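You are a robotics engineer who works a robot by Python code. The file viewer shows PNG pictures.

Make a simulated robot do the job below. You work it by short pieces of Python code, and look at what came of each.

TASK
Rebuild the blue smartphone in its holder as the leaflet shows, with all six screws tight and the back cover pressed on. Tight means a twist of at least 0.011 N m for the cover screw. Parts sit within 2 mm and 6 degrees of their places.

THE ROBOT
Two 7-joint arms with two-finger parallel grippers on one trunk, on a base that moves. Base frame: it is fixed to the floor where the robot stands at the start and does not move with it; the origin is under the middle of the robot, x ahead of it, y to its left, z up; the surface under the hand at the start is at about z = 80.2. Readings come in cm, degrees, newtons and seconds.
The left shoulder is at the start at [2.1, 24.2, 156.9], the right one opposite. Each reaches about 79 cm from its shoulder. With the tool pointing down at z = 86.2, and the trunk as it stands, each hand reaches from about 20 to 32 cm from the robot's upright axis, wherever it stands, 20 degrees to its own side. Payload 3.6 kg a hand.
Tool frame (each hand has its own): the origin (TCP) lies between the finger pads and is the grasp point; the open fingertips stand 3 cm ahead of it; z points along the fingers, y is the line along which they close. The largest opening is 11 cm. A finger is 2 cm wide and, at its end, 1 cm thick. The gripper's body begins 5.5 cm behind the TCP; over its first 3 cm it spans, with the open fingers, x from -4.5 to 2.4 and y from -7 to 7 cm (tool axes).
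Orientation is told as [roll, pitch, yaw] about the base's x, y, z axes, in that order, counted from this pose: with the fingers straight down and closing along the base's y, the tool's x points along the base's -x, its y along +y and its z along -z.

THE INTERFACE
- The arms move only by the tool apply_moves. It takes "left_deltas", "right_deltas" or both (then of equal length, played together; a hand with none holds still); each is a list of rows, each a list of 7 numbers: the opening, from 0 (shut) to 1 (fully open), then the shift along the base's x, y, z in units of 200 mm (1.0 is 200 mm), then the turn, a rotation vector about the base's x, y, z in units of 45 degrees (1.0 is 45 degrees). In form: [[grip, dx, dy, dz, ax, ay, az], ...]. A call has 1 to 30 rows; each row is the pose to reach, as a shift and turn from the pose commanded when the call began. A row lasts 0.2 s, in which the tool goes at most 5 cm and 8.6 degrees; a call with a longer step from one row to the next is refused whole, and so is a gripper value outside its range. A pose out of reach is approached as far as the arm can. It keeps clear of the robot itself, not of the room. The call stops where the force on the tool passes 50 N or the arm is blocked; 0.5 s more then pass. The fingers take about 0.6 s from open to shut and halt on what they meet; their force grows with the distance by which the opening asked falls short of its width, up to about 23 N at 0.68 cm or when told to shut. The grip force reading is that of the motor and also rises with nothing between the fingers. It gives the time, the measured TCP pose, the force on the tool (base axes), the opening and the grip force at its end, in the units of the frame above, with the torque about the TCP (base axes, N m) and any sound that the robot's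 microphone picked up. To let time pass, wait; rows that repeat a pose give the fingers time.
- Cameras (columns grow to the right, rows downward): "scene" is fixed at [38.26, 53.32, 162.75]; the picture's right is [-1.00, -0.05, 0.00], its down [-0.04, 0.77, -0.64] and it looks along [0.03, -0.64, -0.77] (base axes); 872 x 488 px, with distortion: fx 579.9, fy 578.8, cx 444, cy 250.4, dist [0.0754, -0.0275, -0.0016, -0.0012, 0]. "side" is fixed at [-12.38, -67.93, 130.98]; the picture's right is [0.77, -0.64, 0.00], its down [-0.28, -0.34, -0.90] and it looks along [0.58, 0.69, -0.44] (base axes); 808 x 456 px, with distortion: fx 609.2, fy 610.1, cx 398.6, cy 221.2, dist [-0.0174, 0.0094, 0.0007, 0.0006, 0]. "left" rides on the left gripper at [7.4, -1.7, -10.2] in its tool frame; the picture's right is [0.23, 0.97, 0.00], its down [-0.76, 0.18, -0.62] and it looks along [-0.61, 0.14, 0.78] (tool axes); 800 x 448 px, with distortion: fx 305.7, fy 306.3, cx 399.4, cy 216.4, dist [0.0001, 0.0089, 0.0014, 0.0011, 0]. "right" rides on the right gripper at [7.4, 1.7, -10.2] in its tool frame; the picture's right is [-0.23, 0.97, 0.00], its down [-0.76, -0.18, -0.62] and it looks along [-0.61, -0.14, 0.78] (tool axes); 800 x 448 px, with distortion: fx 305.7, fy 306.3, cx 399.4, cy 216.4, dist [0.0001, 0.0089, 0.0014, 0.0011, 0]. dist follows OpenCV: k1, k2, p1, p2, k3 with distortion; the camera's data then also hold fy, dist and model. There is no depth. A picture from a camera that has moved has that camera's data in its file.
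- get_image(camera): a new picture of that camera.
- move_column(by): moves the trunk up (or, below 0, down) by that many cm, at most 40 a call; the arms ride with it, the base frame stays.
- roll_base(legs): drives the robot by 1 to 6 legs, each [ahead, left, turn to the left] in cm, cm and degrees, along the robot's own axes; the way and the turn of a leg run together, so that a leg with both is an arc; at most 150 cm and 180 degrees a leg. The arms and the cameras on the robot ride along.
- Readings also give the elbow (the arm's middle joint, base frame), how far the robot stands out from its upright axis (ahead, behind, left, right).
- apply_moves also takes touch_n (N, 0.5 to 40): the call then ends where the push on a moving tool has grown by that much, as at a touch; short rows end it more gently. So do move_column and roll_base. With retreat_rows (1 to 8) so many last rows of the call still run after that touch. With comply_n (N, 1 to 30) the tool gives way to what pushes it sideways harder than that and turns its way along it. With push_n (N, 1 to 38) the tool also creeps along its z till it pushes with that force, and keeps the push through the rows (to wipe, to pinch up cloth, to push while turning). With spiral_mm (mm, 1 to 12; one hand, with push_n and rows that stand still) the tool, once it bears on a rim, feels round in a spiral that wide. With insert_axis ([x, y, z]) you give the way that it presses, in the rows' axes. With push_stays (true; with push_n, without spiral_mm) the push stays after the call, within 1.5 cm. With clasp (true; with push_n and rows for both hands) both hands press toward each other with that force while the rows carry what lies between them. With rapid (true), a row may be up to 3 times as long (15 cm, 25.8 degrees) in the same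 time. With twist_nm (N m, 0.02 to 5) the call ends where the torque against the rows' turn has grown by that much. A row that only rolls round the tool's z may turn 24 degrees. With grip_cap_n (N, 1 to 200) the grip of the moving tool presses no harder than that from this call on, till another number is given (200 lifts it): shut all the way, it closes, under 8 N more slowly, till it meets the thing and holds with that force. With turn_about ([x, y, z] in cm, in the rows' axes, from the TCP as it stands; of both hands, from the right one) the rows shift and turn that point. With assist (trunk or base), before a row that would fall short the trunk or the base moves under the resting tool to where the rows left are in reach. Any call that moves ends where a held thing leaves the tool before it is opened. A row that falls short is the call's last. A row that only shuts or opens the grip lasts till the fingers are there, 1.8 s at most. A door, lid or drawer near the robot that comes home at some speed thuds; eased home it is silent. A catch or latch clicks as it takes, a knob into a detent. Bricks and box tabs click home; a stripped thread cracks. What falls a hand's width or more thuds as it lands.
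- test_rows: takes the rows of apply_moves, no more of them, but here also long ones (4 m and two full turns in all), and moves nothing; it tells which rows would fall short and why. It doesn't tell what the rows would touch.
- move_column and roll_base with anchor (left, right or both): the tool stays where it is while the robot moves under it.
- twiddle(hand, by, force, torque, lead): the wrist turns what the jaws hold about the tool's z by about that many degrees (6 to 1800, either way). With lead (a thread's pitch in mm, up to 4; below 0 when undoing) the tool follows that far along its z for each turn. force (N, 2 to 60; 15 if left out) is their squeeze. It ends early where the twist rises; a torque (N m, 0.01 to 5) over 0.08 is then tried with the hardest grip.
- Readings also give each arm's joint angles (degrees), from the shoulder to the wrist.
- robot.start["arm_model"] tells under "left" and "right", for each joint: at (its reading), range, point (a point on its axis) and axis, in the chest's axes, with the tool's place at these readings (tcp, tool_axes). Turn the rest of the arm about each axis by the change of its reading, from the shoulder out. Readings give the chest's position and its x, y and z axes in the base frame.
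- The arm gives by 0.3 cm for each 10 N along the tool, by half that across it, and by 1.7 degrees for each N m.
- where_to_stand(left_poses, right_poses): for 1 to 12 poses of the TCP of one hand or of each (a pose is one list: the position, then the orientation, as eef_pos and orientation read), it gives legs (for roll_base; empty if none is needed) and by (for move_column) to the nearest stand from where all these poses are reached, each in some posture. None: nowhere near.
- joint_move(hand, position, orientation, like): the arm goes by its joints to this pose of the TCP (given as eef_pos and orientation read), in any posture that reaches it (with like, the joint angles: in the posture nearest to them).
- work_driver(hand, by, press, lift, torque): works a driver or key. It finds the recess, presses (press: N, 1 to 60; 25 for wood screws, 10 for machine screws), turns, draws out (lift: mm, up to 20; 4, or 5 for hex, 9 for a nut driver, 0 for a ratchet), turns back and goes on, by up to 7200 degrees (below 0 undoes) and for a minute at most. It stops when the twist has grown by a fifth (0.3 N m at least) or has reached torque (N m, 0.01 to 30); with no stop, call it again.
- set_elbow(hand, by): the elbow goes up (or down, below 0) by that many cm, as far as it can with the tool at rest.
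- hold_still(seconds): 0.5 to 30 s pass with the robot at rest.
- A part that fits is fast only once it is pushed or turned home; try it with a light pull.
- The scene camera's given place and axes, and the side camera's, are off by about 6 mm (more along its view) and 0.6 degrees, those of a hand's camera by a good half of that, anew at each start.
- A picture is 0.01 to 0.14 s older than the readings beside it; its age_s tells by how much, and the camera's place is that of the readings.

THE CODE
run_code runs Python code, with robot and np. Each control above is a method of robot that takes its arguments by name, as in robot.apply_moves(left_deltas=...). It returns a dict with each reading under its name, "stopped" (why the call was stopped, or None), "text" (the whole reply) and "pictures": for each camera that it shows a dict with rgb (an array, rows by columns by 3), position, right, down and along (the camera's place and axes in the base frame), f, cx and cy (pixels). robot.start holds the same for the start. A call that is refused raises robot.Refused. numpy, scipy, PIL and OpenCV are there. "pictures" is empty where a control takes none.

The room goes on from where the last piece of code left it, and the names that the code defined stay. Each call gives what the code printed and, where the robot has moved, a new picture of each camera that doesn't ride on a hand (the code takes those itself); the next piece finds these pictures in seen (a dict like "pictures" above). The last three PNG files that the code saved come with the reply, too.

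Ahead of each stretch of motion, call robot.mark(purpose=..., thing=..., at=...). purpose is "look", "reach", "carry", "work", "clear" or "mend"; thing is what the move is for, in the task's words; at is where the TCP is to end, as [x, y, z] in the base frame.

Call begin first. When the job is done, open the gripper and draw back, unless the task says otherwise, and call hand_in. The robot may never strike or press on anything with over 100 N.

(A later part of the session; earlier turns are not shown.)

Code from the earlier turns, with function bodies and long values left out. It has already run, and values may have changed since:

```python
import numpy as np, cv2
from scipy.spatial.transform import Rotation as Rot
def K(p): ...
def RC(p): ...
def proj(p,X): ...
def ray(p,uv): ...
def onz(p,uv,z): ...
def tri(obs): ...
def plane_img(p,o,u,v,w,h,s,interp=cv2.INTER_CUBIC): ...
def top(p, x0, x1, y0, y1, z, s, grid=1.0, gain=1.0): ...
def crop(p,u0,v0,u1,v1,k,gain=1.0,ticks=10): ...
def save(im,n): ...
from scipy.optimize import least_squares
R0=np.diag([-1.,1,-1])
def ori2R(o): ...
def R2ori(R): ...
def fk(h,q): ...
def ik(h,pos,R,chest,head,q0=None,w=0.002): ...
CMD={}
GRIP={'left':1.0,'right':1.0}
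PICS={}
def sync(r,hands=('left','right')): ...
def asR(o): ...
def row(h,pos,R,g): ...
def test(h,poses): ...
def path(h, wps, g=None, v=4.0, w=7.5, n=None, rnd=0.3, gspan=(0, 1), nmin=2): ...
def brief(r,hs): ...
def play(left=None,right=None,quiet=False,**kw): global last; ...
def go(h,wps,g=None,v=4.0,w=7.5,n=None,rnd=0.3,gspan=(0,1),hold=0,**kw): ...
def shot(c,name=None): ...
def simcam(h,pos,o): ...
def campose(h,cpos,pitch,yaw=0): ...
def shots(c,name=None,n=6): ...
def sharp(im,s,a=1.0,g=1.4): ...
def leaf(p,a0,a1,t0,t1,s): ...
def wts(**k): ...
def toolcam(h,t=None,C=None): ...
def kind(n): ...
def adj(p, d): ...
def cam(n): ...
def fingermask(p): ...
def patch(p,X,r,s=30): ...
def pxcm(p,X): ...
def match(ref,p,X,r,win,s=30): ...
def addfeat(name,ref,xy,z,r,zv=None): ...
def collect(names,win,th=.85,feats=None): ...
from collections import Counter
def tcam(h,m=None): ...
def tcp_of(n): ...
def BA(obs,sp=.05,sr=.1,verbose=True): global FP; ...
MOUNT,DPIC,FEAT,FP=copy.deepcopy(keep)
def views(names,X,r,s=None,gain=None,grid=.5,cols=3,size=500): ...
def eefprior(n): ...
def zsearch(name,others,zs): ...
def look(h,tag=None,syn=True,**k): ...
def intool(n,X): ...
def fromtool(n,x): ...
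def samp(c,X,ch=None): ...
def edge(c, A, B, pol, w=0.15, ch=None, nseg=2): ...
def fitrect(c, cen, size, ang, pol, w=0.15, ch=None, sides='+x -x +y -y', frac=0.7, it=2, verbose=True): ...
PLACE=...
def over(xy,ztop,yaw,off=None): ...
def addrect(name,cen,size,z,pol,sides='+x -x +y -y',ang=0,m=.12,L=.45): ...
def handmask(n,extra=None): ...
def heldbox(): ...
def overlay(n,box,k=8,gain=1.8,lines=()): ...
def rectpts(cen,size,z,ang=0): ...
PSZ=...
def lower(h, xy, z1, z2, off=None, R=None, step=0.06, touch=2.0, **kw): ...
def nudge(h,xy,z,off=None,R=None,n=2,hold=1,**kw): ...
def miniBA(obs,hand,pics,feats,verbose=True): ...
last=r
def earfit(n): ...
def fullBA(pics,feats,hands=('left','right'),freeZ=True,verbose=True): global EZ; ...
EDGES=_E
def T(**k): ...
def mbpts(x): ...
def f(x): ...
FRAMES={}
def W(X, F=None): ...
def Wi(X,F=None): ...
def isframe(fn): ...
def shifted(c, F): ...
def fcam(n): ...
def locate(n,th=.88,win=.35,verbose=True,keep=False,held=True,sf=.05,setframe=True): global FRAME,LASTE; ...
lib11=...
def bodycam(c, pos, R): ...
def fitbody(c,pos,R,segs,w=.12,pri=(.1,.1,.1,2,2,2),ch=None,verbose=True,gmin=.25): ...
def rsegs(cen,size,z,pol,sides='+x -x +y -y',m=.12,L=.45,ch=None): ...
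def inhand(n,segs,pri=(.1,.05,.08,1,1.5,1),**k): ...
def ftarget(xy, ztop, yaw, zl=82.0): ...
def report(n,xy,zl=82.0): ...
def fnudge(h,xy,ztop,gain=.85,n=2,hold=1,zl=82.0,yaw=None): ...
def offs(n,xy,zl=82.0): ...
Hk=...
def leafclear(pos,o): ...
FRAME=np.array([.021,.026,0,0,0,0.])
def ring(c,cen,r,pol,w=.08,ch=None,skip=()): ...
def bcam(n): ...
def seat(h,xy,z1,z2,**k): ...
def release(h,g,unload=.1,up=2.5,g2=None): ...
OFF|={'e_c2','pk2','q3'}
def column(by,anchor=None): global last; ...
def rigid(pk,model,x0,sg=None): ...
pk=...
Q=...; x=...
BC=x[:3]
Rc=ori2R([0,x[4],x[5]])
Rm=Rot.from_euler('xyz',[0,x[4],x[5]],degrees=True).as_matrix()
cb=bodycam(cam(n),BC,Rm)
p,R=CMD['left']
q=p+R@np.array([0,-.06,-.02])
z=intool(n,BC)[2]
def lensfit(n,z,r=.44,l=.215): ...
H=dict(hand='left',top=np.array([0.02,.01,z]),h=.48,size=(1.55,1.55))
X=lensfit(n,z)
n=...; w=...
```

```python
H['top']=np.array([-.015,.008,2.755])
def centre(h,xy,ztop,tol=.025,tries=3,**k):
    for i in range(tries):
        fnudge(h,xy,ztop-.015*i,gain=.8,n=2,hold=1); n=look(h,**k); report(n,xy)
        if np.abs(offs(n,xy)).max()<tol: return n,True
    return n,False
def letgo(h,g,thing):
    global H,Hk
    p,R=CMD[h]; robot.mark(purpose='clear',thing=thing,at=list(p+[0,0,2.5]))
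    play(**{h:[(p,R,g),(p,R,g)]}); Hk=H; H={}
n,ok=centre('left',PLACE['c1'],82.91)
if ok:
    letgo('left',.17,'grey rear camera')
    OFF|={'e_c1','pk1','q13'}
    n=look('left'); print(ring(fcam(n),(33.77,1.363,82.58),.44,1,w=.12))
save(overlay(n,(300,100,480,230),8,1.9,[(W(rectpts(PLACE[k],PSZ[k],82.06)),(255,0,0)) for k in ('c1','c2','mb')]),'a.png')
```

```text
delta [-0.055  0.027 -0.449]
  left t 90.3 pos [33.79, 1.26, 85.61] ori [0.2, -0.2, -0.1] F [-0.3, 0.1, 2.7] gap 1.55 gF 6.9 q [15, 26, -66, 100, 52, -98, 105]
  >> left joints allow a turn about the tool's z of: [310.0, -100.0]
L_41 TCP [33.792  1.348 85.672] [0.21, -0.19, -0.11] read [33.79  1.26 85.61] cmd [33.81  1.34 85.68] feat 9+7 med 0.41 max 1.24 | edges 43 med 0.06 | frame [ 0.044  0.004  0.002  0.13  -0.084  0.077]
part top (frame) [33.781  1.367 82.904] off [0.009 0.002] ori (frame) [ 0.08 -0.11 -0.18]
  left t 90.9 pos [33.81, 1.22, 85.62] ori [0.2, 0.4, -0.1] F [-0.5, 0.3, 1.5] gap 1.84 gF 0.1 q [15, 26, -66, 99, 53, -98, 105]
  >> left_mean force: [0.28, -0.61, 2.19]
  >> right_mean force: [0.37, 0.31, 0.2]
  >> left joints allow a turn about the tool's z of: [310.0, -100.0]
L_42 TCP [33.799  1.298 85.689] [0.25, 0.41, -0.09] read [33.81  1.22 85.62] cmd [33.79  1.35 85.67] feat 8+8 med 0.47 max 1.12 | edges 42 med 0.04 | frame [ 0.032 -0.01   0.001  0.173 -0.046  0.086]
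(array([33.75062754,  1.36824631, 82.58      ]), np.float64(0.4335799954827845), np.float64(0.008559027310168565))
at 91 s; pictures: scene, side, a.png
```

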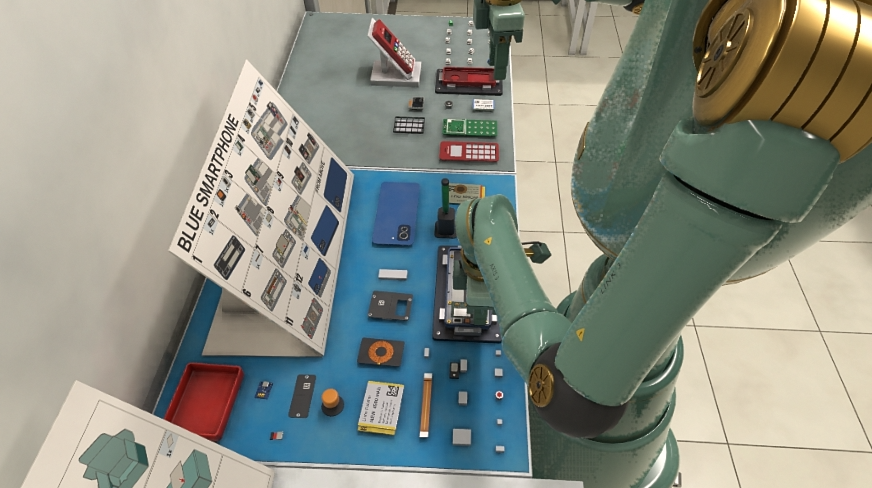

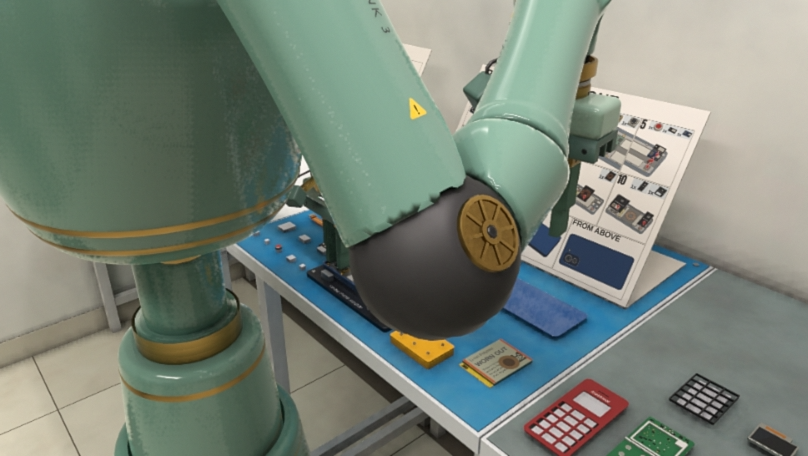

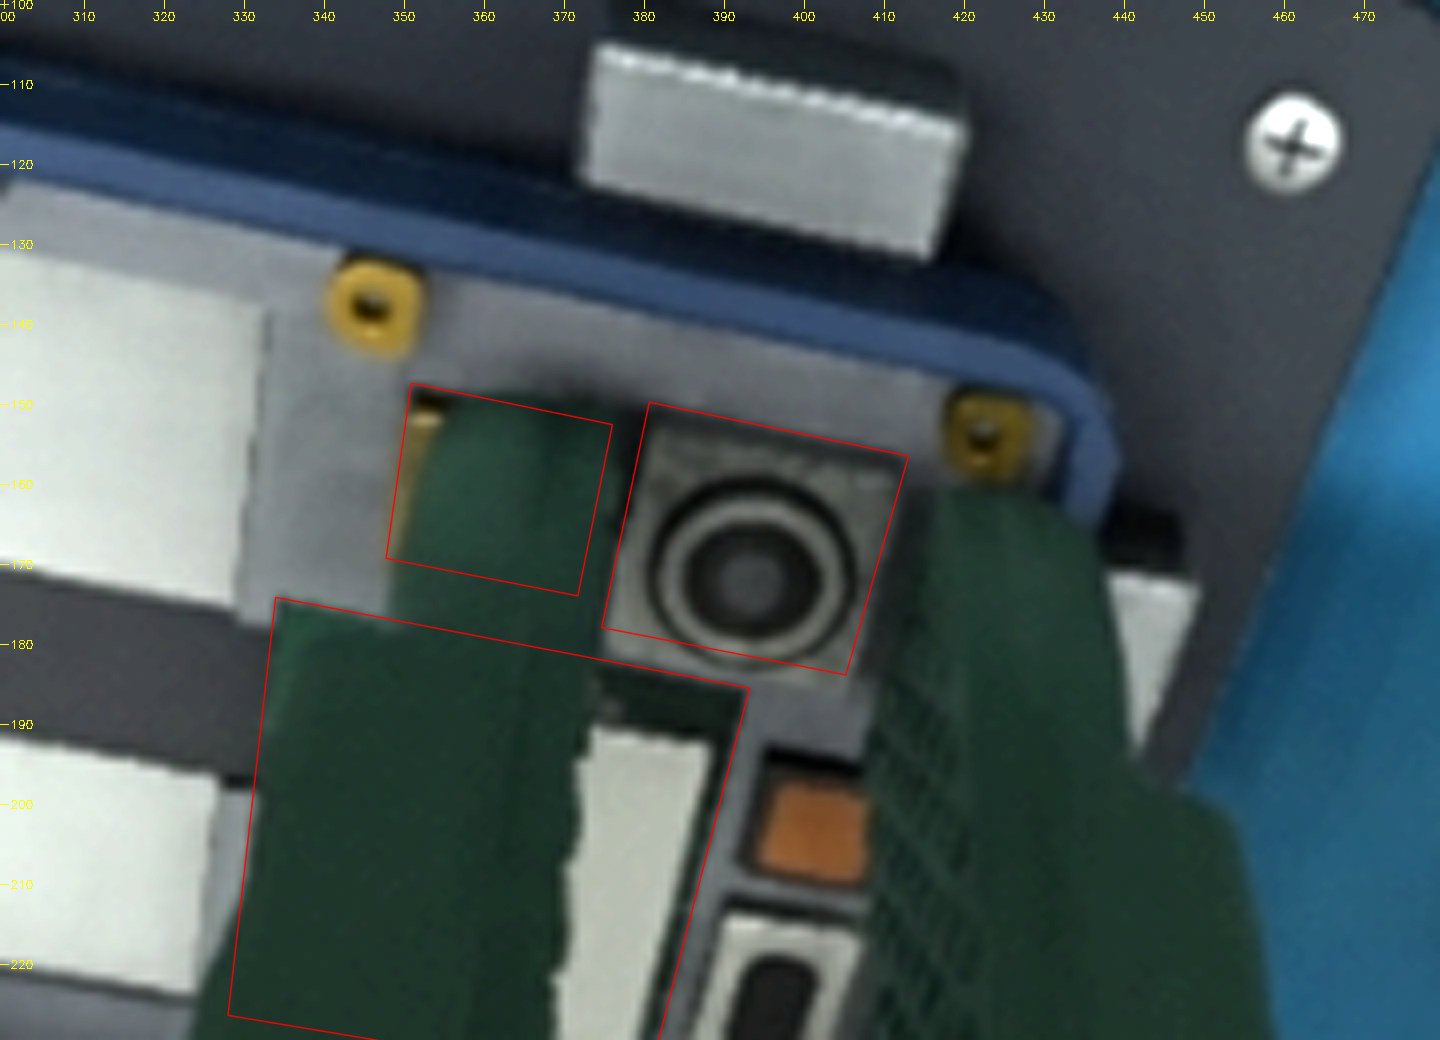

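```python
MO=T(L_37=(456,178.5),_0scene=(499,394.3),_0side=(278,245.8))
p,R=CMD['left']; q=MO-asR(0)@[0,0,2.83]
w=[(p+[0,0,2.2],0),(q+[0,0,3.4],0),(q+[0,0,2.2],0)]; print(test('left',w+[(q,0)]))
print(test('left',[((33.7,-11.2,87),0),((33.7,-11.2,85.6),0),((37.6,-11.2,85.6),0),((37.6,-11.2,85.6),-90)]))
robot.mark(purpose='reach',thing='vibration motor',at=list(q))
go('left',w,g=.18,gspan=(.2,1),v=3,hold=2)
n=look('left')
save(np.hstack([crop(PICS[n],340,90,460,210,7,gain=1.6),views([n],MO,1.5,size=840)]),'a.png')
save(crop(PICS[n],150,0,650,280,3,gain=1.6,ticks=20),'b.png')
```

```text
[30.69 14.65 81.26] [[0.2, -0.5], [-0.1, -0.1], [-0.0, -0.1]]
every row is in reach
every row is in reach
  left t 93.2 pos [30.68, 14.64, 86.0] ori [-0.1, -0.2, 0.1] F [-0.4, -0.1, -0.8] gap 1.93 gF 0.0 q [5, 49, -64, 113, 48, -82, 99]
  >> left_mean force: [-0.09, -0.24, -0.28]
  >> right_mean force: [0.23, -0.05, 0.16]
  >> left joints allow a turn about the tool's z of: [310.0, -130.0]
L_43 TCP [30.705 14.716 86.127] [-0.01, -0.23, 0.05] read [30.68 14.64 86.  ] cmd [30.69 14.65 86.29] feat 4+0 med 0.44 max 1.75
at 93 s; pictures: scene, side, a.png, b.png
```

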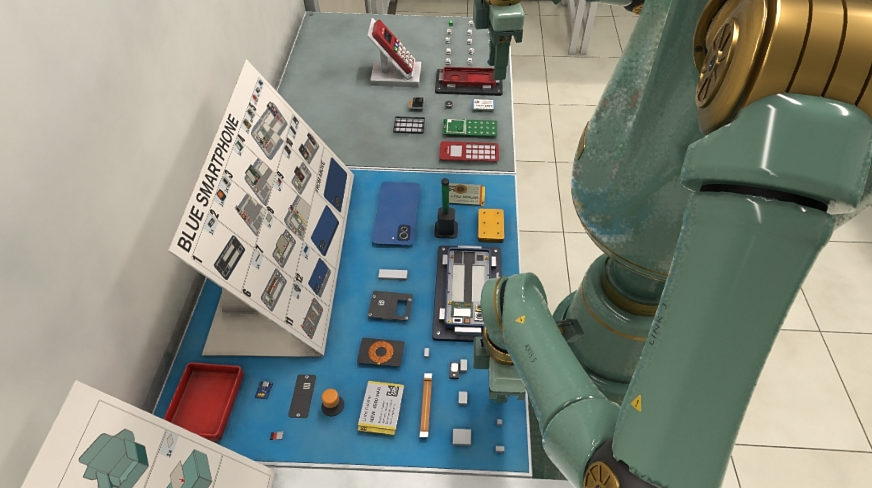

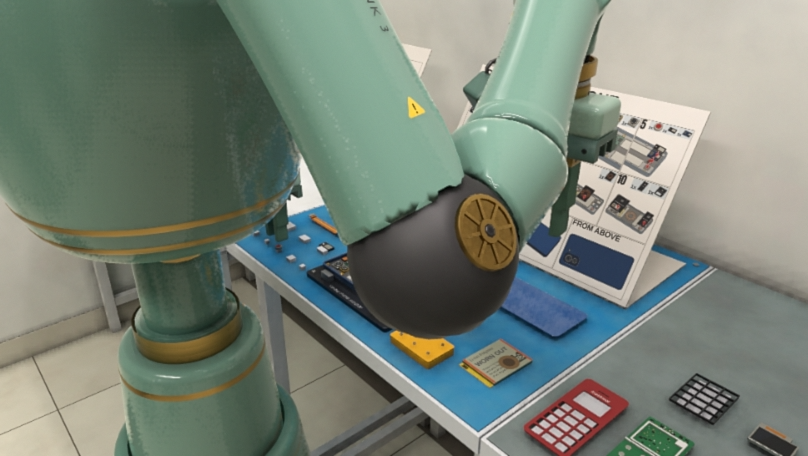

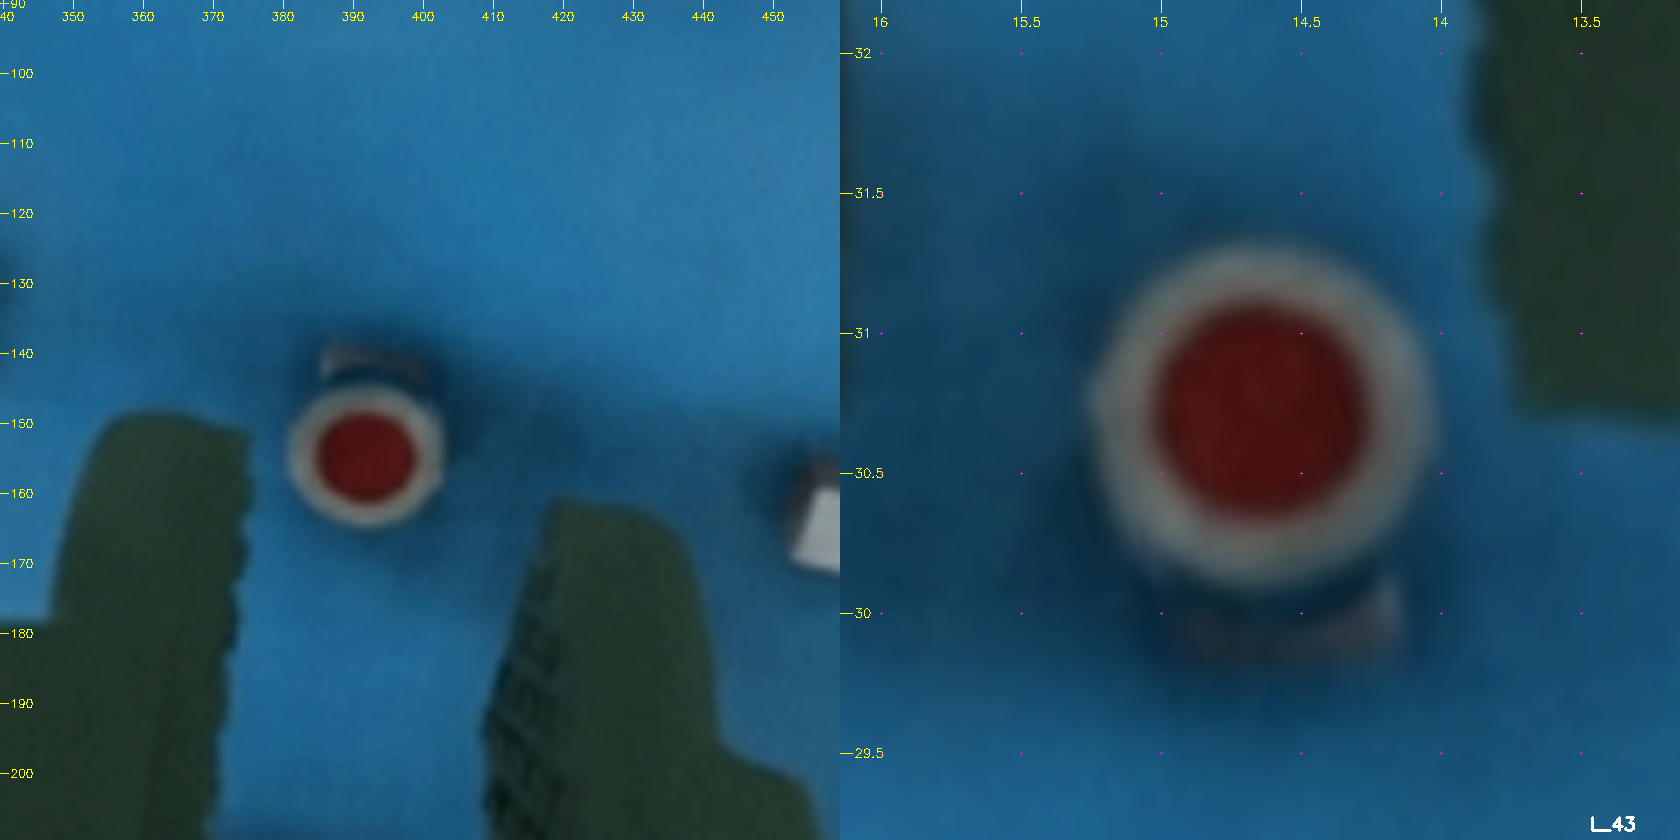

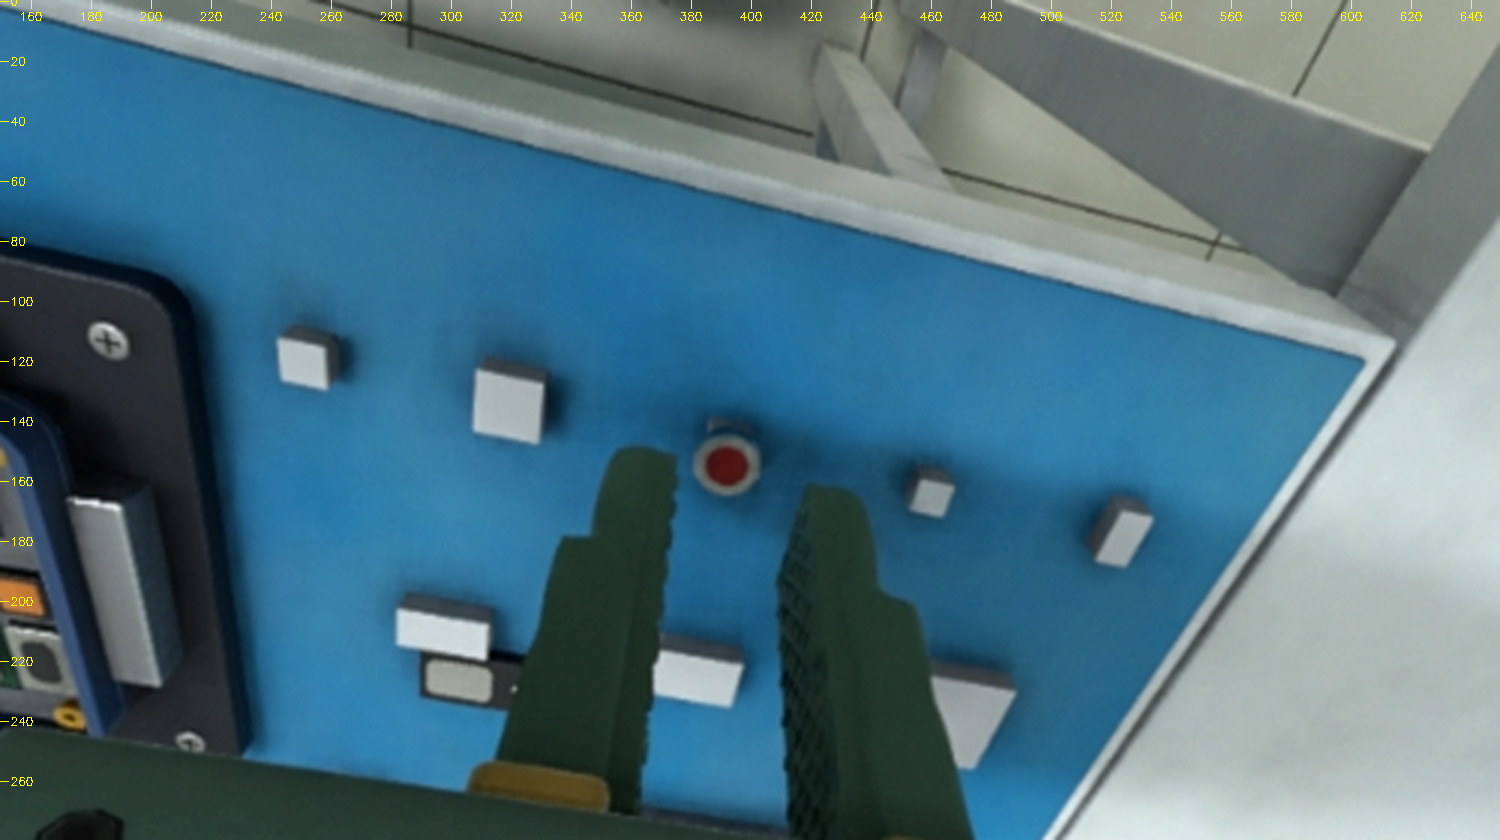

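```python
for nm,xy,r in [('ped6',(30.72,6.9),.6),('ped7',(30.72,10.55),.75),('ped8',(30.72,18.65),.5)]:
    c=fitrect(cam(n),xy+(80.83,),(2*r-.35,2*r-.35),0,-1,.25,ch=[1,0,0],verbose=False); addfeat(nm,n,c[0][:2],80.83,r); print(nm,c[0].round(2),c[1].round(2))
MO=ring(cam(n),(30.72,14.645,81.26),.39,1,ch=[0,1,0])[0]; print(MO)
q=MO-asR(0)@[0,0,2.84]
go('left',[(q+[0,0,.7],0),(q,0)],v=1.2,hold=1)
n=look('left'); c=ring(cam(n),MO,.39,1,ch=[0,1,0],w=.15); print(c); t_=intool(n,c[0]); print(t_)
p,R=CMD['left']; q=p+R@(np.array([t_[0]*.5,t_[1]*.8,(t_[2]-2.84)*.8]))
play(left=[(q,R,GRIP['left']),(q,R,0.0),(q,R,0.0)],grip_cap_n=8)
n=look('left'); c=ring(cam(n),MO,.39,1,ch=[0,1,0],w=.15); print(c); t_=intool(n,c[0]); print(t_)
H=dict(hand='left',top=t_,h=.42,size=(1.15,1.15))
save(crop(PICS[n],340,120,460,220,7,gain=1.8),'a.png')
```

```text
ped6 [30.7   7.12 80.83] [0.79 0.79]
ped7 [30.7  10.63 80.83] [1.19 1.19]
ped8 [30.71 18.65 80.83] [0.7  0.68]
[30.72305238 14.64485281 81.26      ]
  left t 94.3 pos [30.78, 14.64, 84.02] ori [0.0, -0.2, 0.1] F [-0.1, 0.6, 0.5] gap 1.93 gF 0.0 q [5, 47, -64, 108, 46, -79, 97]
  >> left joints allow a turn about the tool's z of: [310.0, -130.0]
L_44 TCP [30.745 14.709 84.147] [0.03, -0.28, 0.07] read [30.78 14.64 84.02] cmd [30.72 14.64 84.1 ] feat 5+0 med 0.21 max 0.59
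(array([30.7282821 , 14.64722487, 81.26      ]), np.float64(0.38923089360889096), np.float64(0.007764700520771269))
[ 0.03113667 -0.0633226   2.88688502]
  left t 95.6 pos [30.65, 14.62, 84.12] ori [0.0, -0.2, 0.1] F [-0.1, -0.5, 1.8] gap 1.11 gF 10.4 q [5, 47, -64, 108, 46, -79, 97]
  >> left_mean force: [0.02, 0.11, 0.35]
  >> right_mean force: [0.09, 0.27, -0.14]
  >> left joints allow a turn about the tool's z of: [310.0, -130.0]
L_45 TCP [30.694 14.654 84.157] [0.06, -0.17, 0.07] read [30.65 14.62 84.12] cmd [30.73 14.66 84.11] feat 6+0 med 0.25 max 0.61
(array([30.79686178, 14.67389985, 81.26      ]), np.float64(0.3955566838069417), np.float64(0.023309855804217117))
[-0.09446835  0.01698681  2.89754467]
at 96 s; pictures: scene, side, a.png
```

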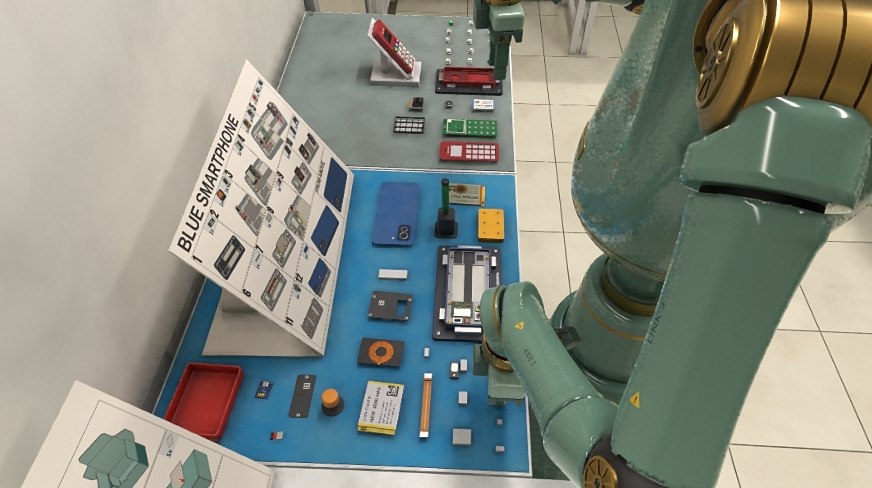

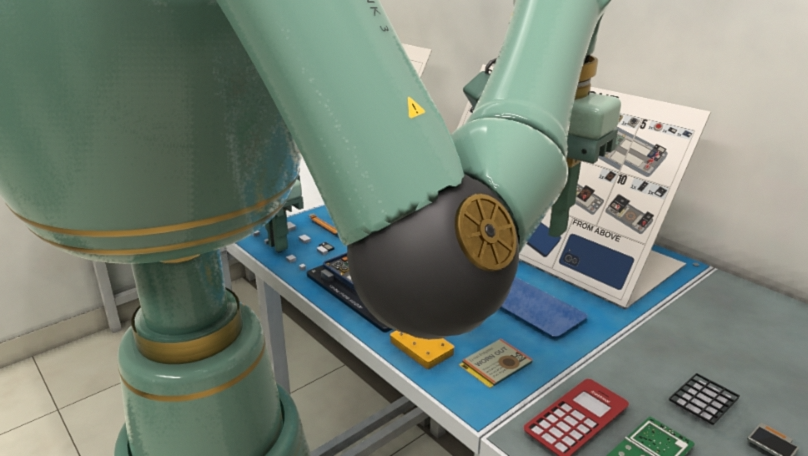

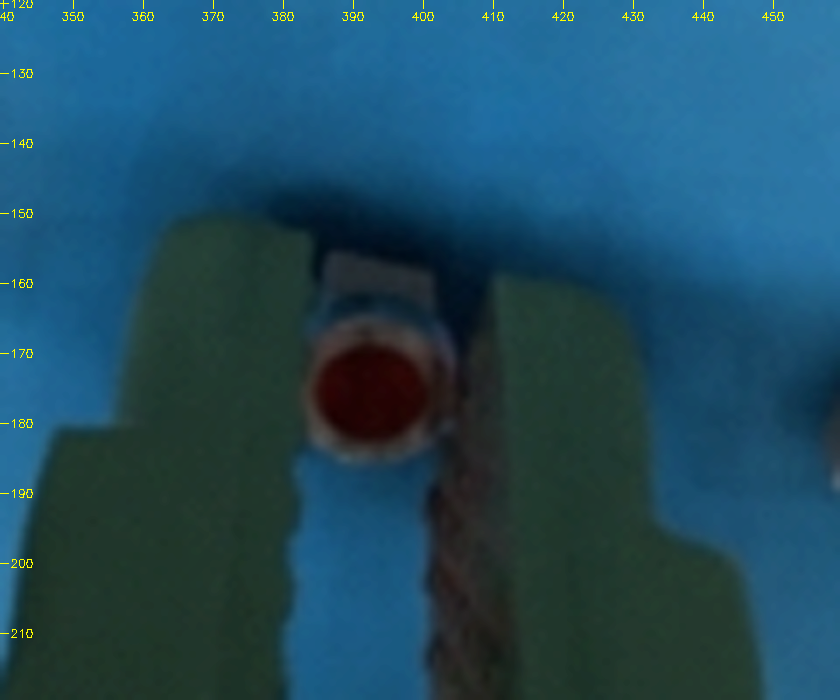

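```python
H['top'][1]=.01
p,R=CMD['left']; tg=ftarget(PLACE['mot'],83.25,0)
robot.mark(purpose='carry',thing='vibration motor',at=list(tg[0]-[0,0,.4]))
w=[(p+[0,0,3.2],0),(tg[0]+[0,0,1.3],0),tg]; print(test('left',w))
go('left',w,v=3,hold=2)
n=look('left'); report(n,PLACE['mot'])
def motfit(n):
    c=ring(bcam(n),R0@H['top'],.39,1,ch=[-.3,1,0],w=.1); print('motor in tool',(R0@c[0]).round(3),round(c[1],3),round(c[2],3)); return R0@c[0]
motfit(n)
save(overlay(n,(320,100,500,230),8,2.2,[(W(rectpts(PLACE[k],PSZ[k],82.06)),(255,0,0)) for k in ('mot','usb','spk')]),'a.png')
```

```text
every row is in reach
  left t 98.7 pos [33.65, -11.25, 86.01] ori [0.0, 0.3, 0.2] F [-0.2, -0.9, -0.4] gap 1.11 gF 10.5 q [20, 5, -68, 81, 51, -102, 109]
  >> left_mean force: [0.29, -0.21, -0.23]
  >> right_mean force: [0.23, 0.11, 0.1]
  >> left joints allow a turn about the tool's z of: [300.0, -70.0]
L_46 TCP [ 33.594 -11.209  85.99 ] [0.03, 0.29, 0.11] read [ 33.65 -11.25  86.01] cmd [ 33.65 -11.25  86.13] feat 6+0 med 0.41 max 1.80 | edges 3 med 0.09
part top (frame) [ 33.633 -11.182  83.111] off [-0.077  0.035] ori (frame) [-0.15  0.33  0.02]
motor in tool [-0.09   0.017  2.898] 0.392 0.02
at 99 s; pictures: scene, side, a.png
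```

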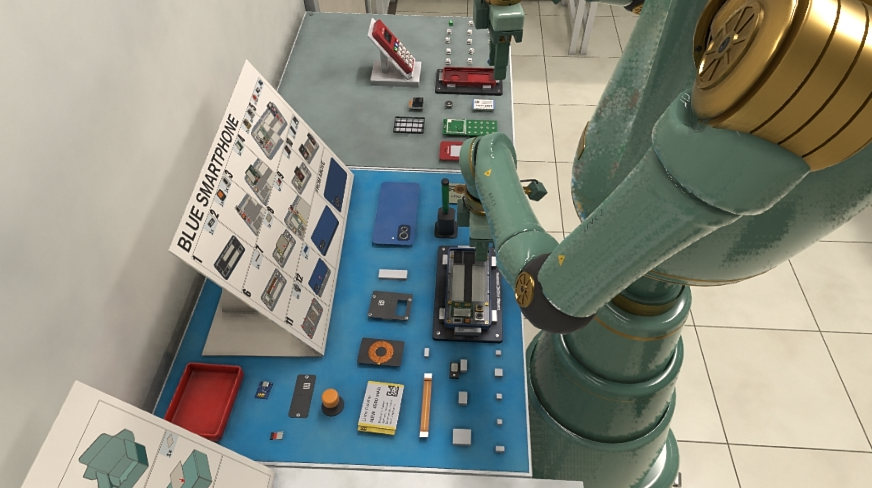

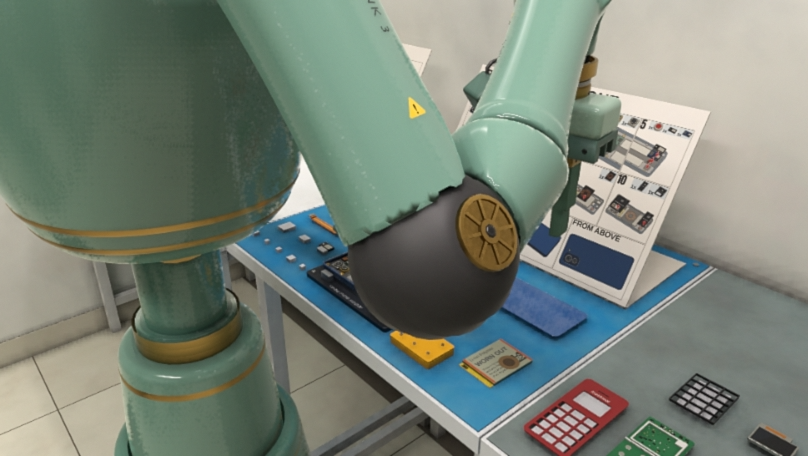

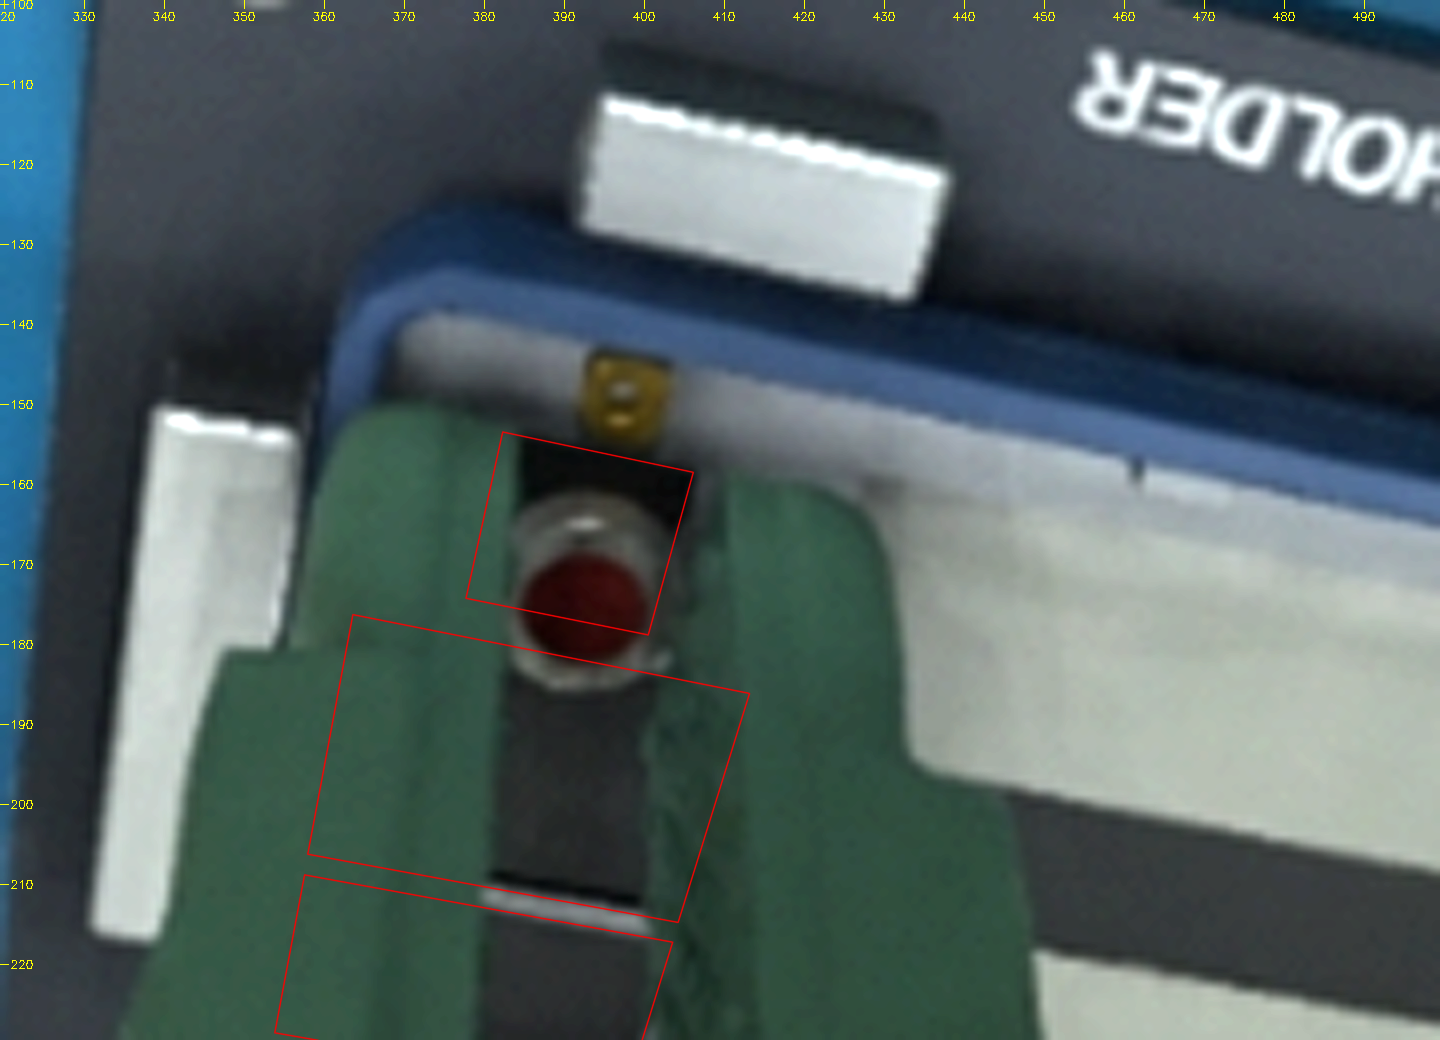

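```python
def fitline(axis,o,z,t0,t1,pol,names,w=.12,frame=True,ch=None):
    # line along y (axis='y', x=o) or along x (axis='x', y=o); pol +1: brighter toward larger o
    for it in range(3):
        A=[];b=[];used=[]
        for m in names:
            c=fcam(m) if frame else cam(m); mask=handmask(m,None); ts=np.linspace(t0,t1,max(2,int(abs(t1-t0)/.6)+1))
            for ta,tb in zip(ts[:-1],ts[1:]):
                P1,P2=(np.array([o,max(ta,tb),z]),np.array([o,min(ta,tb),z])) if axis=='y' else (np.array([min(ta,tb),o,z]),np.array([max(ta,tb),o,z]))
                uv=np.round(proj(c,[P1,P2,(P1+P2)/2])).astype(int)
                if uv[:,0].min()<4 or uv[:,0].max()>795 or uv[:,1].min()<4 or uv[:,1].max()>440 or cv2.dilate(mask,np.ones((5,5),np.uint8))[uv[:,1],uv[:,0]].any(): continue
                P_,g=edge(c,P1,P2,pol,w if it==0 else .07,ch,1)[0]; i=0 if axis=='y' else 1
                if g<.4: continue
                d=P_-c['position']; A.append([1,-d[i]/d[2]]); b.append(P_[i]-o); used.append(m)
        A=np.array(A);b=np.array(b); s=least_squares(lambda x:np.r_[(A@x-b)/.01,x[1]/.15],np.zeros(2),loss='cauchy'); o+=s.x[0]; z+=s.x[1]
    e=A@s.x-b; print(axis,round(o,3),round(z,3),{m:(used.count(m),round(float(np.median(e[np.array(used)==m])),3)) for m in dict.fromkeys(used)}); return o,z
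def addline(name,axis,o,z,t0,t1,pol,L=.5):
    ts=np.linspace(t0,t1,max(2,int(abs(t1-t0)/L)+1))
    for ta,tb in zip(ts[:-1],ts[1:]):
        P1,P2=(np.array([o,max(ta,tb),z]),np.array([o,min(ta,tb),z])) if axis=='y' else (np.array([min(ta,tb),o,z]),np.array([max(ta,tb),o,z]))
        EDGES.setdefault(name,[]).append((P1,P2,pol))
VS=['L2','L3','L4','R_14','L_22','L_26','L_33','L_36','L_40']
LN={}
LN['chL']=fitline('y',35.04,82.05,-9.2,-2.2,-1,VS); LN['chR']=fitline('y',36.40,82.05,-9.2,-2.2,1,VS)
LN['wL']=fitline('y',32.12,82.58,-7.2,-4.2,1,['L3','L_22','L_33','L_36','L_40','L_42'],w=.15)
LN['wLb']=fitline('y',32.12,82.06,-7.2,-4.2,1,['R_14','L_26','L4'],w=.15)
LN['wRb']=fitline('y',39.23,82.06,-7.2,-4.2,-1,['L2','L3','R_14','L_22','L_26','L_36'],w=.15)
LN['wRt']=fitline('y',39.23,82.58,-7.2,-4.2,1,['L2','L3','R_14','L_22','L_26','L_36'],w=.1,ch=[0,0,1])
LN['wBb']=fitline('x',-12.76,82.06,33,34.4,1,['L2','L3','L_22','L_33','L_36','L_40'],w=.12)
LN['wBt']=fitline('x',-12.76,82.58,33,38,-1,['L2','L3','L_22','L_33','L_36','L_40'],w=.12,ch=[0,0,1])
LN['wTb']=fitline('x',3.05,82.06,33,35,-1,['L2','L3','R_14','L_22','L_33','L_36'],w=.12)
LN['wTt']=fitline('x',3.05,82.58,33,35,1,['L4','L_9','L_26','L_3'],w=.12,ch=[-1,-1,-1])
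```

```text
y 35.063 81.938 {'L2': (11, -0.002), 'L3': (11, 0.003), 'L4': (9, -0.001), 'R_14': (5, 0.001), 'L_22': (11, 0.002), 'L_26': (11, -0.005), 'L_33': (9, -0.002), 'L_36': (9, -0.002), 'L_40': (11, 0.001)}
y 36.438 81.937 {'L2': (11, 0.01), 'L3': (11, -0.001), 'L4': (9, 0.01), 'R_14': (6, -0.014), 'L_22': (9, -0.002), 'L_26': (11, -0.004), 'L_33': (9, -0.002), 'L_36': (7, -0.001), 'L_40': (11, 0.004)}
y 32.12 82.636 {'L3': (5, -0.001), 'L_22': (5, 0.001), 'L_33': (5, 0.0), 'L_36': (5, -0.001), 'L_40': (5, 0.003), 'L_42': (5, -0.002)}
y 32.107 82.042 {'R_14': (1, -0.0), 'L_26': (5, 0.0)}
y 39.197 82.074 {'L2': (5, -0.0), 'L3': (5, 0.012), 'R_14': (4, 0.001), 'L_22': (4, 0.003), 'L_26': (5, -0.017), 'L_36': (3, -0.009)}
y 39.218 82.591 {'L2': (5, -0.002), 'L3': (5, -0.015), 'R_14': (4, 0.005), 'L_22': (4, 0.003), 'L_26': (5, 0.004), 'L_36': (3, -0.0)}
x -12.712 82.085 {'L2': (2, 0.001), 'L3': (2, -0.002), 'L_22': (2, 0.003), 'L_33': (2, 0.0), 'L_36': (2, 0.001), 'L_40': (2, -0.002)}
x -12.725 82.639 {'L2': (8, 0.003), 'L3': (6, -0.008), 'L_22': (8, 0.005), 'L_33': (8, 0.0), 'L_36': (8, -0.001), 'L_40': (8, -0.001)}
x 3.078 82.015 {'L2': (2, 0.008), 'L3': (3, 0.001), 'R_14': (1, 0.003), 'L_22': (3, 0.0), 'L_33': (2, -0.012), 'L_36': (1, -0.01)}
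x 3.049 82.591 {'L4': (3, 0.003), 'L_9': (3, -0.004), 'L_26': (3, -0.001), 'L_3': (1, 0.002)}
at 99 s; pictures: none, as the robot has not moved
```

```python
lib11=lib11.replace("if en in OFF: continue","if en in OFF or (en in ECOND and not ECOND[en](cf['position'])): continue"); open('lib11.py','w').write(lib11)
ECOND={}
_k=(FRAME,FRAMES); exec(lib11); FRAME,FRAMES=_k
addline('e_ch','y',*LN['chL'],-9.3,-2.1,-1); addline('e_ch','y',*LN['chR'],-9.3,-2.1,1)
for a,b in ((-12.2,-11.8),(-10.7,-8.2),(-7.2,-4.2),(-3.1,-1.7),(-.6,2.0)):
    addline('e_wL','y',*LN['wL'],a,b,1); addline('e_wRb','y',39.205,82.06,a,b,-1); addline('e_wLb','y',32.11,82.06,a,b,1)
addline('e_wBb','x',-12.715,82.06,32.7,34.5,1); addline('e_wTb','x',3.065,82.06,33.1,35.1,-1)
ECOND.update(e_wL=lambda p:p[0]<31.5,e_wRb=lambda p:p[0]<38,e_wLb=lambda p:p[0]>33.2,e_wBb=lambda p:p[1]>-11.5,e_wTb=lambda p:p[1]<2)
save(top(cam('L_33'),29.3,33,-15,5,81.03,80,gain=1.8),'a.png')
for nm,xy,z,r in [('t1',(30.6,-1.6),81.03,.5),('t2',(30.6,-3.4),81.03,.5),('t3',(30.6,-5.2),81.03,.5),('t4',(30.6,-6.8),81.03,.5),('t5',(30.6,-8.2),81.03,.5),('hs4',(30.92,-13.83),81.05,.45),('c10',(30.95,-9.55),81.99,.35),('c11',(30.95,-11.7),81.99,.35),('c12',(30.95,-.15),81.99,.35)]:
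    addfeat(nm,'L_33',xy,z,r); FEAT[nm]['frame']=False
new=['t1','t2','t3','t4','t5','hs4','c10','c11','c12']
o=collect(['L_22','L_26','L_29','L_36','L_40','L_42','R_14','R_15','L4','L_3','L_9','L_43'],.25,.85,feats=new); print(Counter(a[1] for a in o))
miniBA(o,None,[],new,verbose=False); print({k:FEAT[k]['X'].round(2).tolist() for k in new})
OFF|={'c9'}
CMD['left']=locate(n); report(n,PLACE['mot'])
```

```text
Counter({'t1': 12, 'c12': 10, 't4': 8, 't2': 7, 't5': 7, 't3': 6, 'c10': 5, 'c11': 5, 'hs4': 4})
{'t1': [30.6, -1.6, 80.99], 't2': [30.6, -3.4, 80.98], 't3': [30.61, -5.22, 80.95], 't4': [30.6, -6.82, 80.96], 't5': [30.6, -8.23, 80.98], 'hs4': [30.88, -13.75, 81.14], 'c10': [30.95, -9.56, 81.97], 'c11': [30.93, -11.67, 82.03], 'c12': [30.94, -0.15, 82.01]}
L_46 TCP [ 33.597 -11.213  86.   ] [0.02, 0.28, 0.12] read [ 33.65 -11.25  86.01] cmd [ 33.65 -11.25  86.13] feat 14+0 med 0.39 max 0.75 | edges 41 med 0.05 | frame [ 0.033 -0.01  -0.     0.176  0.033  0.028]
part top (frame) [ 33.641 -11.187  83.121] off [-0.067  0.029] ori (frame) [-0.15  0.25  0.1 ]
at 99 s; pictures: a.png
```

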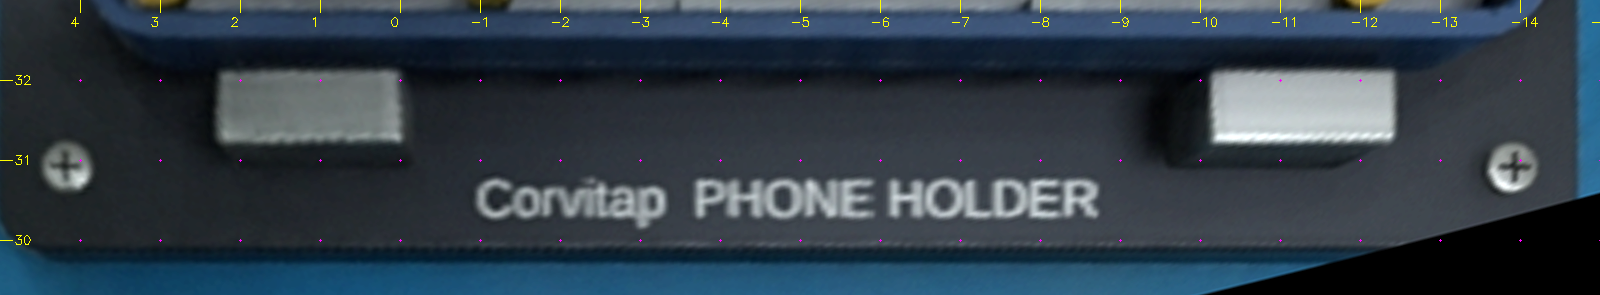

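```python
lib11=lib11.replace("F0=FRAME.copy(); F=F0.copy();","F0=FRAME.copy(); F0[2:5]*=(sz>.02); F=F0.copy();").replace("sf=.04,sz=.01","sf=.03,sz=.004"); open('lib11.py','w').write(lib11)
_k=(FRAME,FRAMES); exec(lib11); FRAME,FRAMES=_k
for m in ('L_22','L_36'):
    for k in ('mot','usb','spk'): fitrect(fcam(m),PLACE[k]+(82.06,),PSZ[k],0,1,.1,sides='+x -x -y' if k=='usb' else '+x -x +y -y')
CMD['left']=locate(n); report(n,PLACE['mot'])
H['top']=np.array([-.09,.012,2.895])
n,ok=centre('left',PLACE['mot'],82.72+.105); motfit(n)
if ok:
    letgo('left',.13,'vibration motor')
    OFF|={'e_mot','pk3','q11'}
    n=look('left'); print(ring(fcam(n),(33.71,-11.22,82.31),.39,1,ch=[-.3,1,0],w=.15))
save(overlay(n,(320,100,500,230),8,2.2,[(W(rectpts(PLACE[k],PSZ[k],82.06)),(255,0,0)) for k in ('mot','usb','spk')]),'a.png')
```

```text
rect [ 33.708 -11.221  82.06 ] [1.256 1.254] -0.09 res 0.002
rect [ 35.653 -11.182  82.06 ] [2.051 2.75 ] -0.01 res 0.001
rect [ 37.646 -11.18   82.06 ] [1.542 2.76 ] -0.05 res 0.003
rect [ 33.708 -11.22   82.06 ] [1.252 1.247] -0.14 res 0.002
rect [ 35.653 -11.178  82.06 ] [2.049 2.75 ] -0.17 res 0.002
rect [ 37.646 -11.181  82.06 ] [1.539 2.756] -0.02 res 0.001
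L_46 TCP [ 33.598 -11.212  86.001] [0.02, 0.29, 0.13] read [ 33.65 -11.25  86.01] cmd [ 33.65 -11.25  86.13] feat 14+0 med 0.39 max 0.76 | edges 41 med 0.07 | frame [ 0.033 -0.01  -0.     0.004  0.01  -0.051]
part top (frame) [ 33.65  -11.193  83.103] off [-0.059  0.027] ori (frame) [0.01 0.28 0.18]
delta [ 0.051 -0.023 -0.281]
  left t 99.4 pos [33.61, -11.35, 85.75] ori [0.0, 0.3, 0.1] F [0.0, -0.6, -0.1] gap 1.11 gF 10.7 q [20, 4, -68, 80, 51, -101, 108]
  >> left joints allow a turn about the tool's z of: [300.0, -70.0]
L_47 TCP [ 33.635 -11.229  85.755] [0.06, 0.25, 0.08] read [ 33.61 -11.35  85.75] cmd [ 33.65 -11.24  85.72] feat 12+0 med 0.47 max 0.78 | edges 37 med 0.05 | frame [ 0.033 -0.01  -0.     0.001  0.004 -0.057]
part top (frame) [ 33.685 -11.206  82.859] off [-0.024  0.014] ori (frame) [0.06 0.24 0.14]
motor in tool [-0.093  0.017  2.895] 0.394 0.016
  left t 100.0 pos [33.63, -11.37, 85.72] ori [0.1, 0.3, 0.1] F [-0.8, 0.4, -0.7] gap 1.41 gF 0.1 q [20, 4, -68, 80, 51, -101, 108]
  >> left_mean force: [-0.2, -0.02, -0.21]
  >> right_mean force: [0.1, -0.22, 0.56]
  >> left joints allow a turn about the tool's z of: [300.0, -70.0]
L_48 TCP [ 33.663 -11.252  85.723] [0.09, 0.25, 0.08] read [ 33.63 -11.37  85.72] cmd [ 33.63 -11.23  85.75] feat 12+0 med 0.46 max 0.81 | edges 44 med 0.06 | frame [ 0.033 -0.013 -0.     0.003  0.006 -0.086]
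(array([ 33.58634456, -11.1869774 ,  82.31      ]), np.float64(0.35859295602346275), np.float64(0.03807255170582824))
at 100 s; pictures: scene, side, a.png
```

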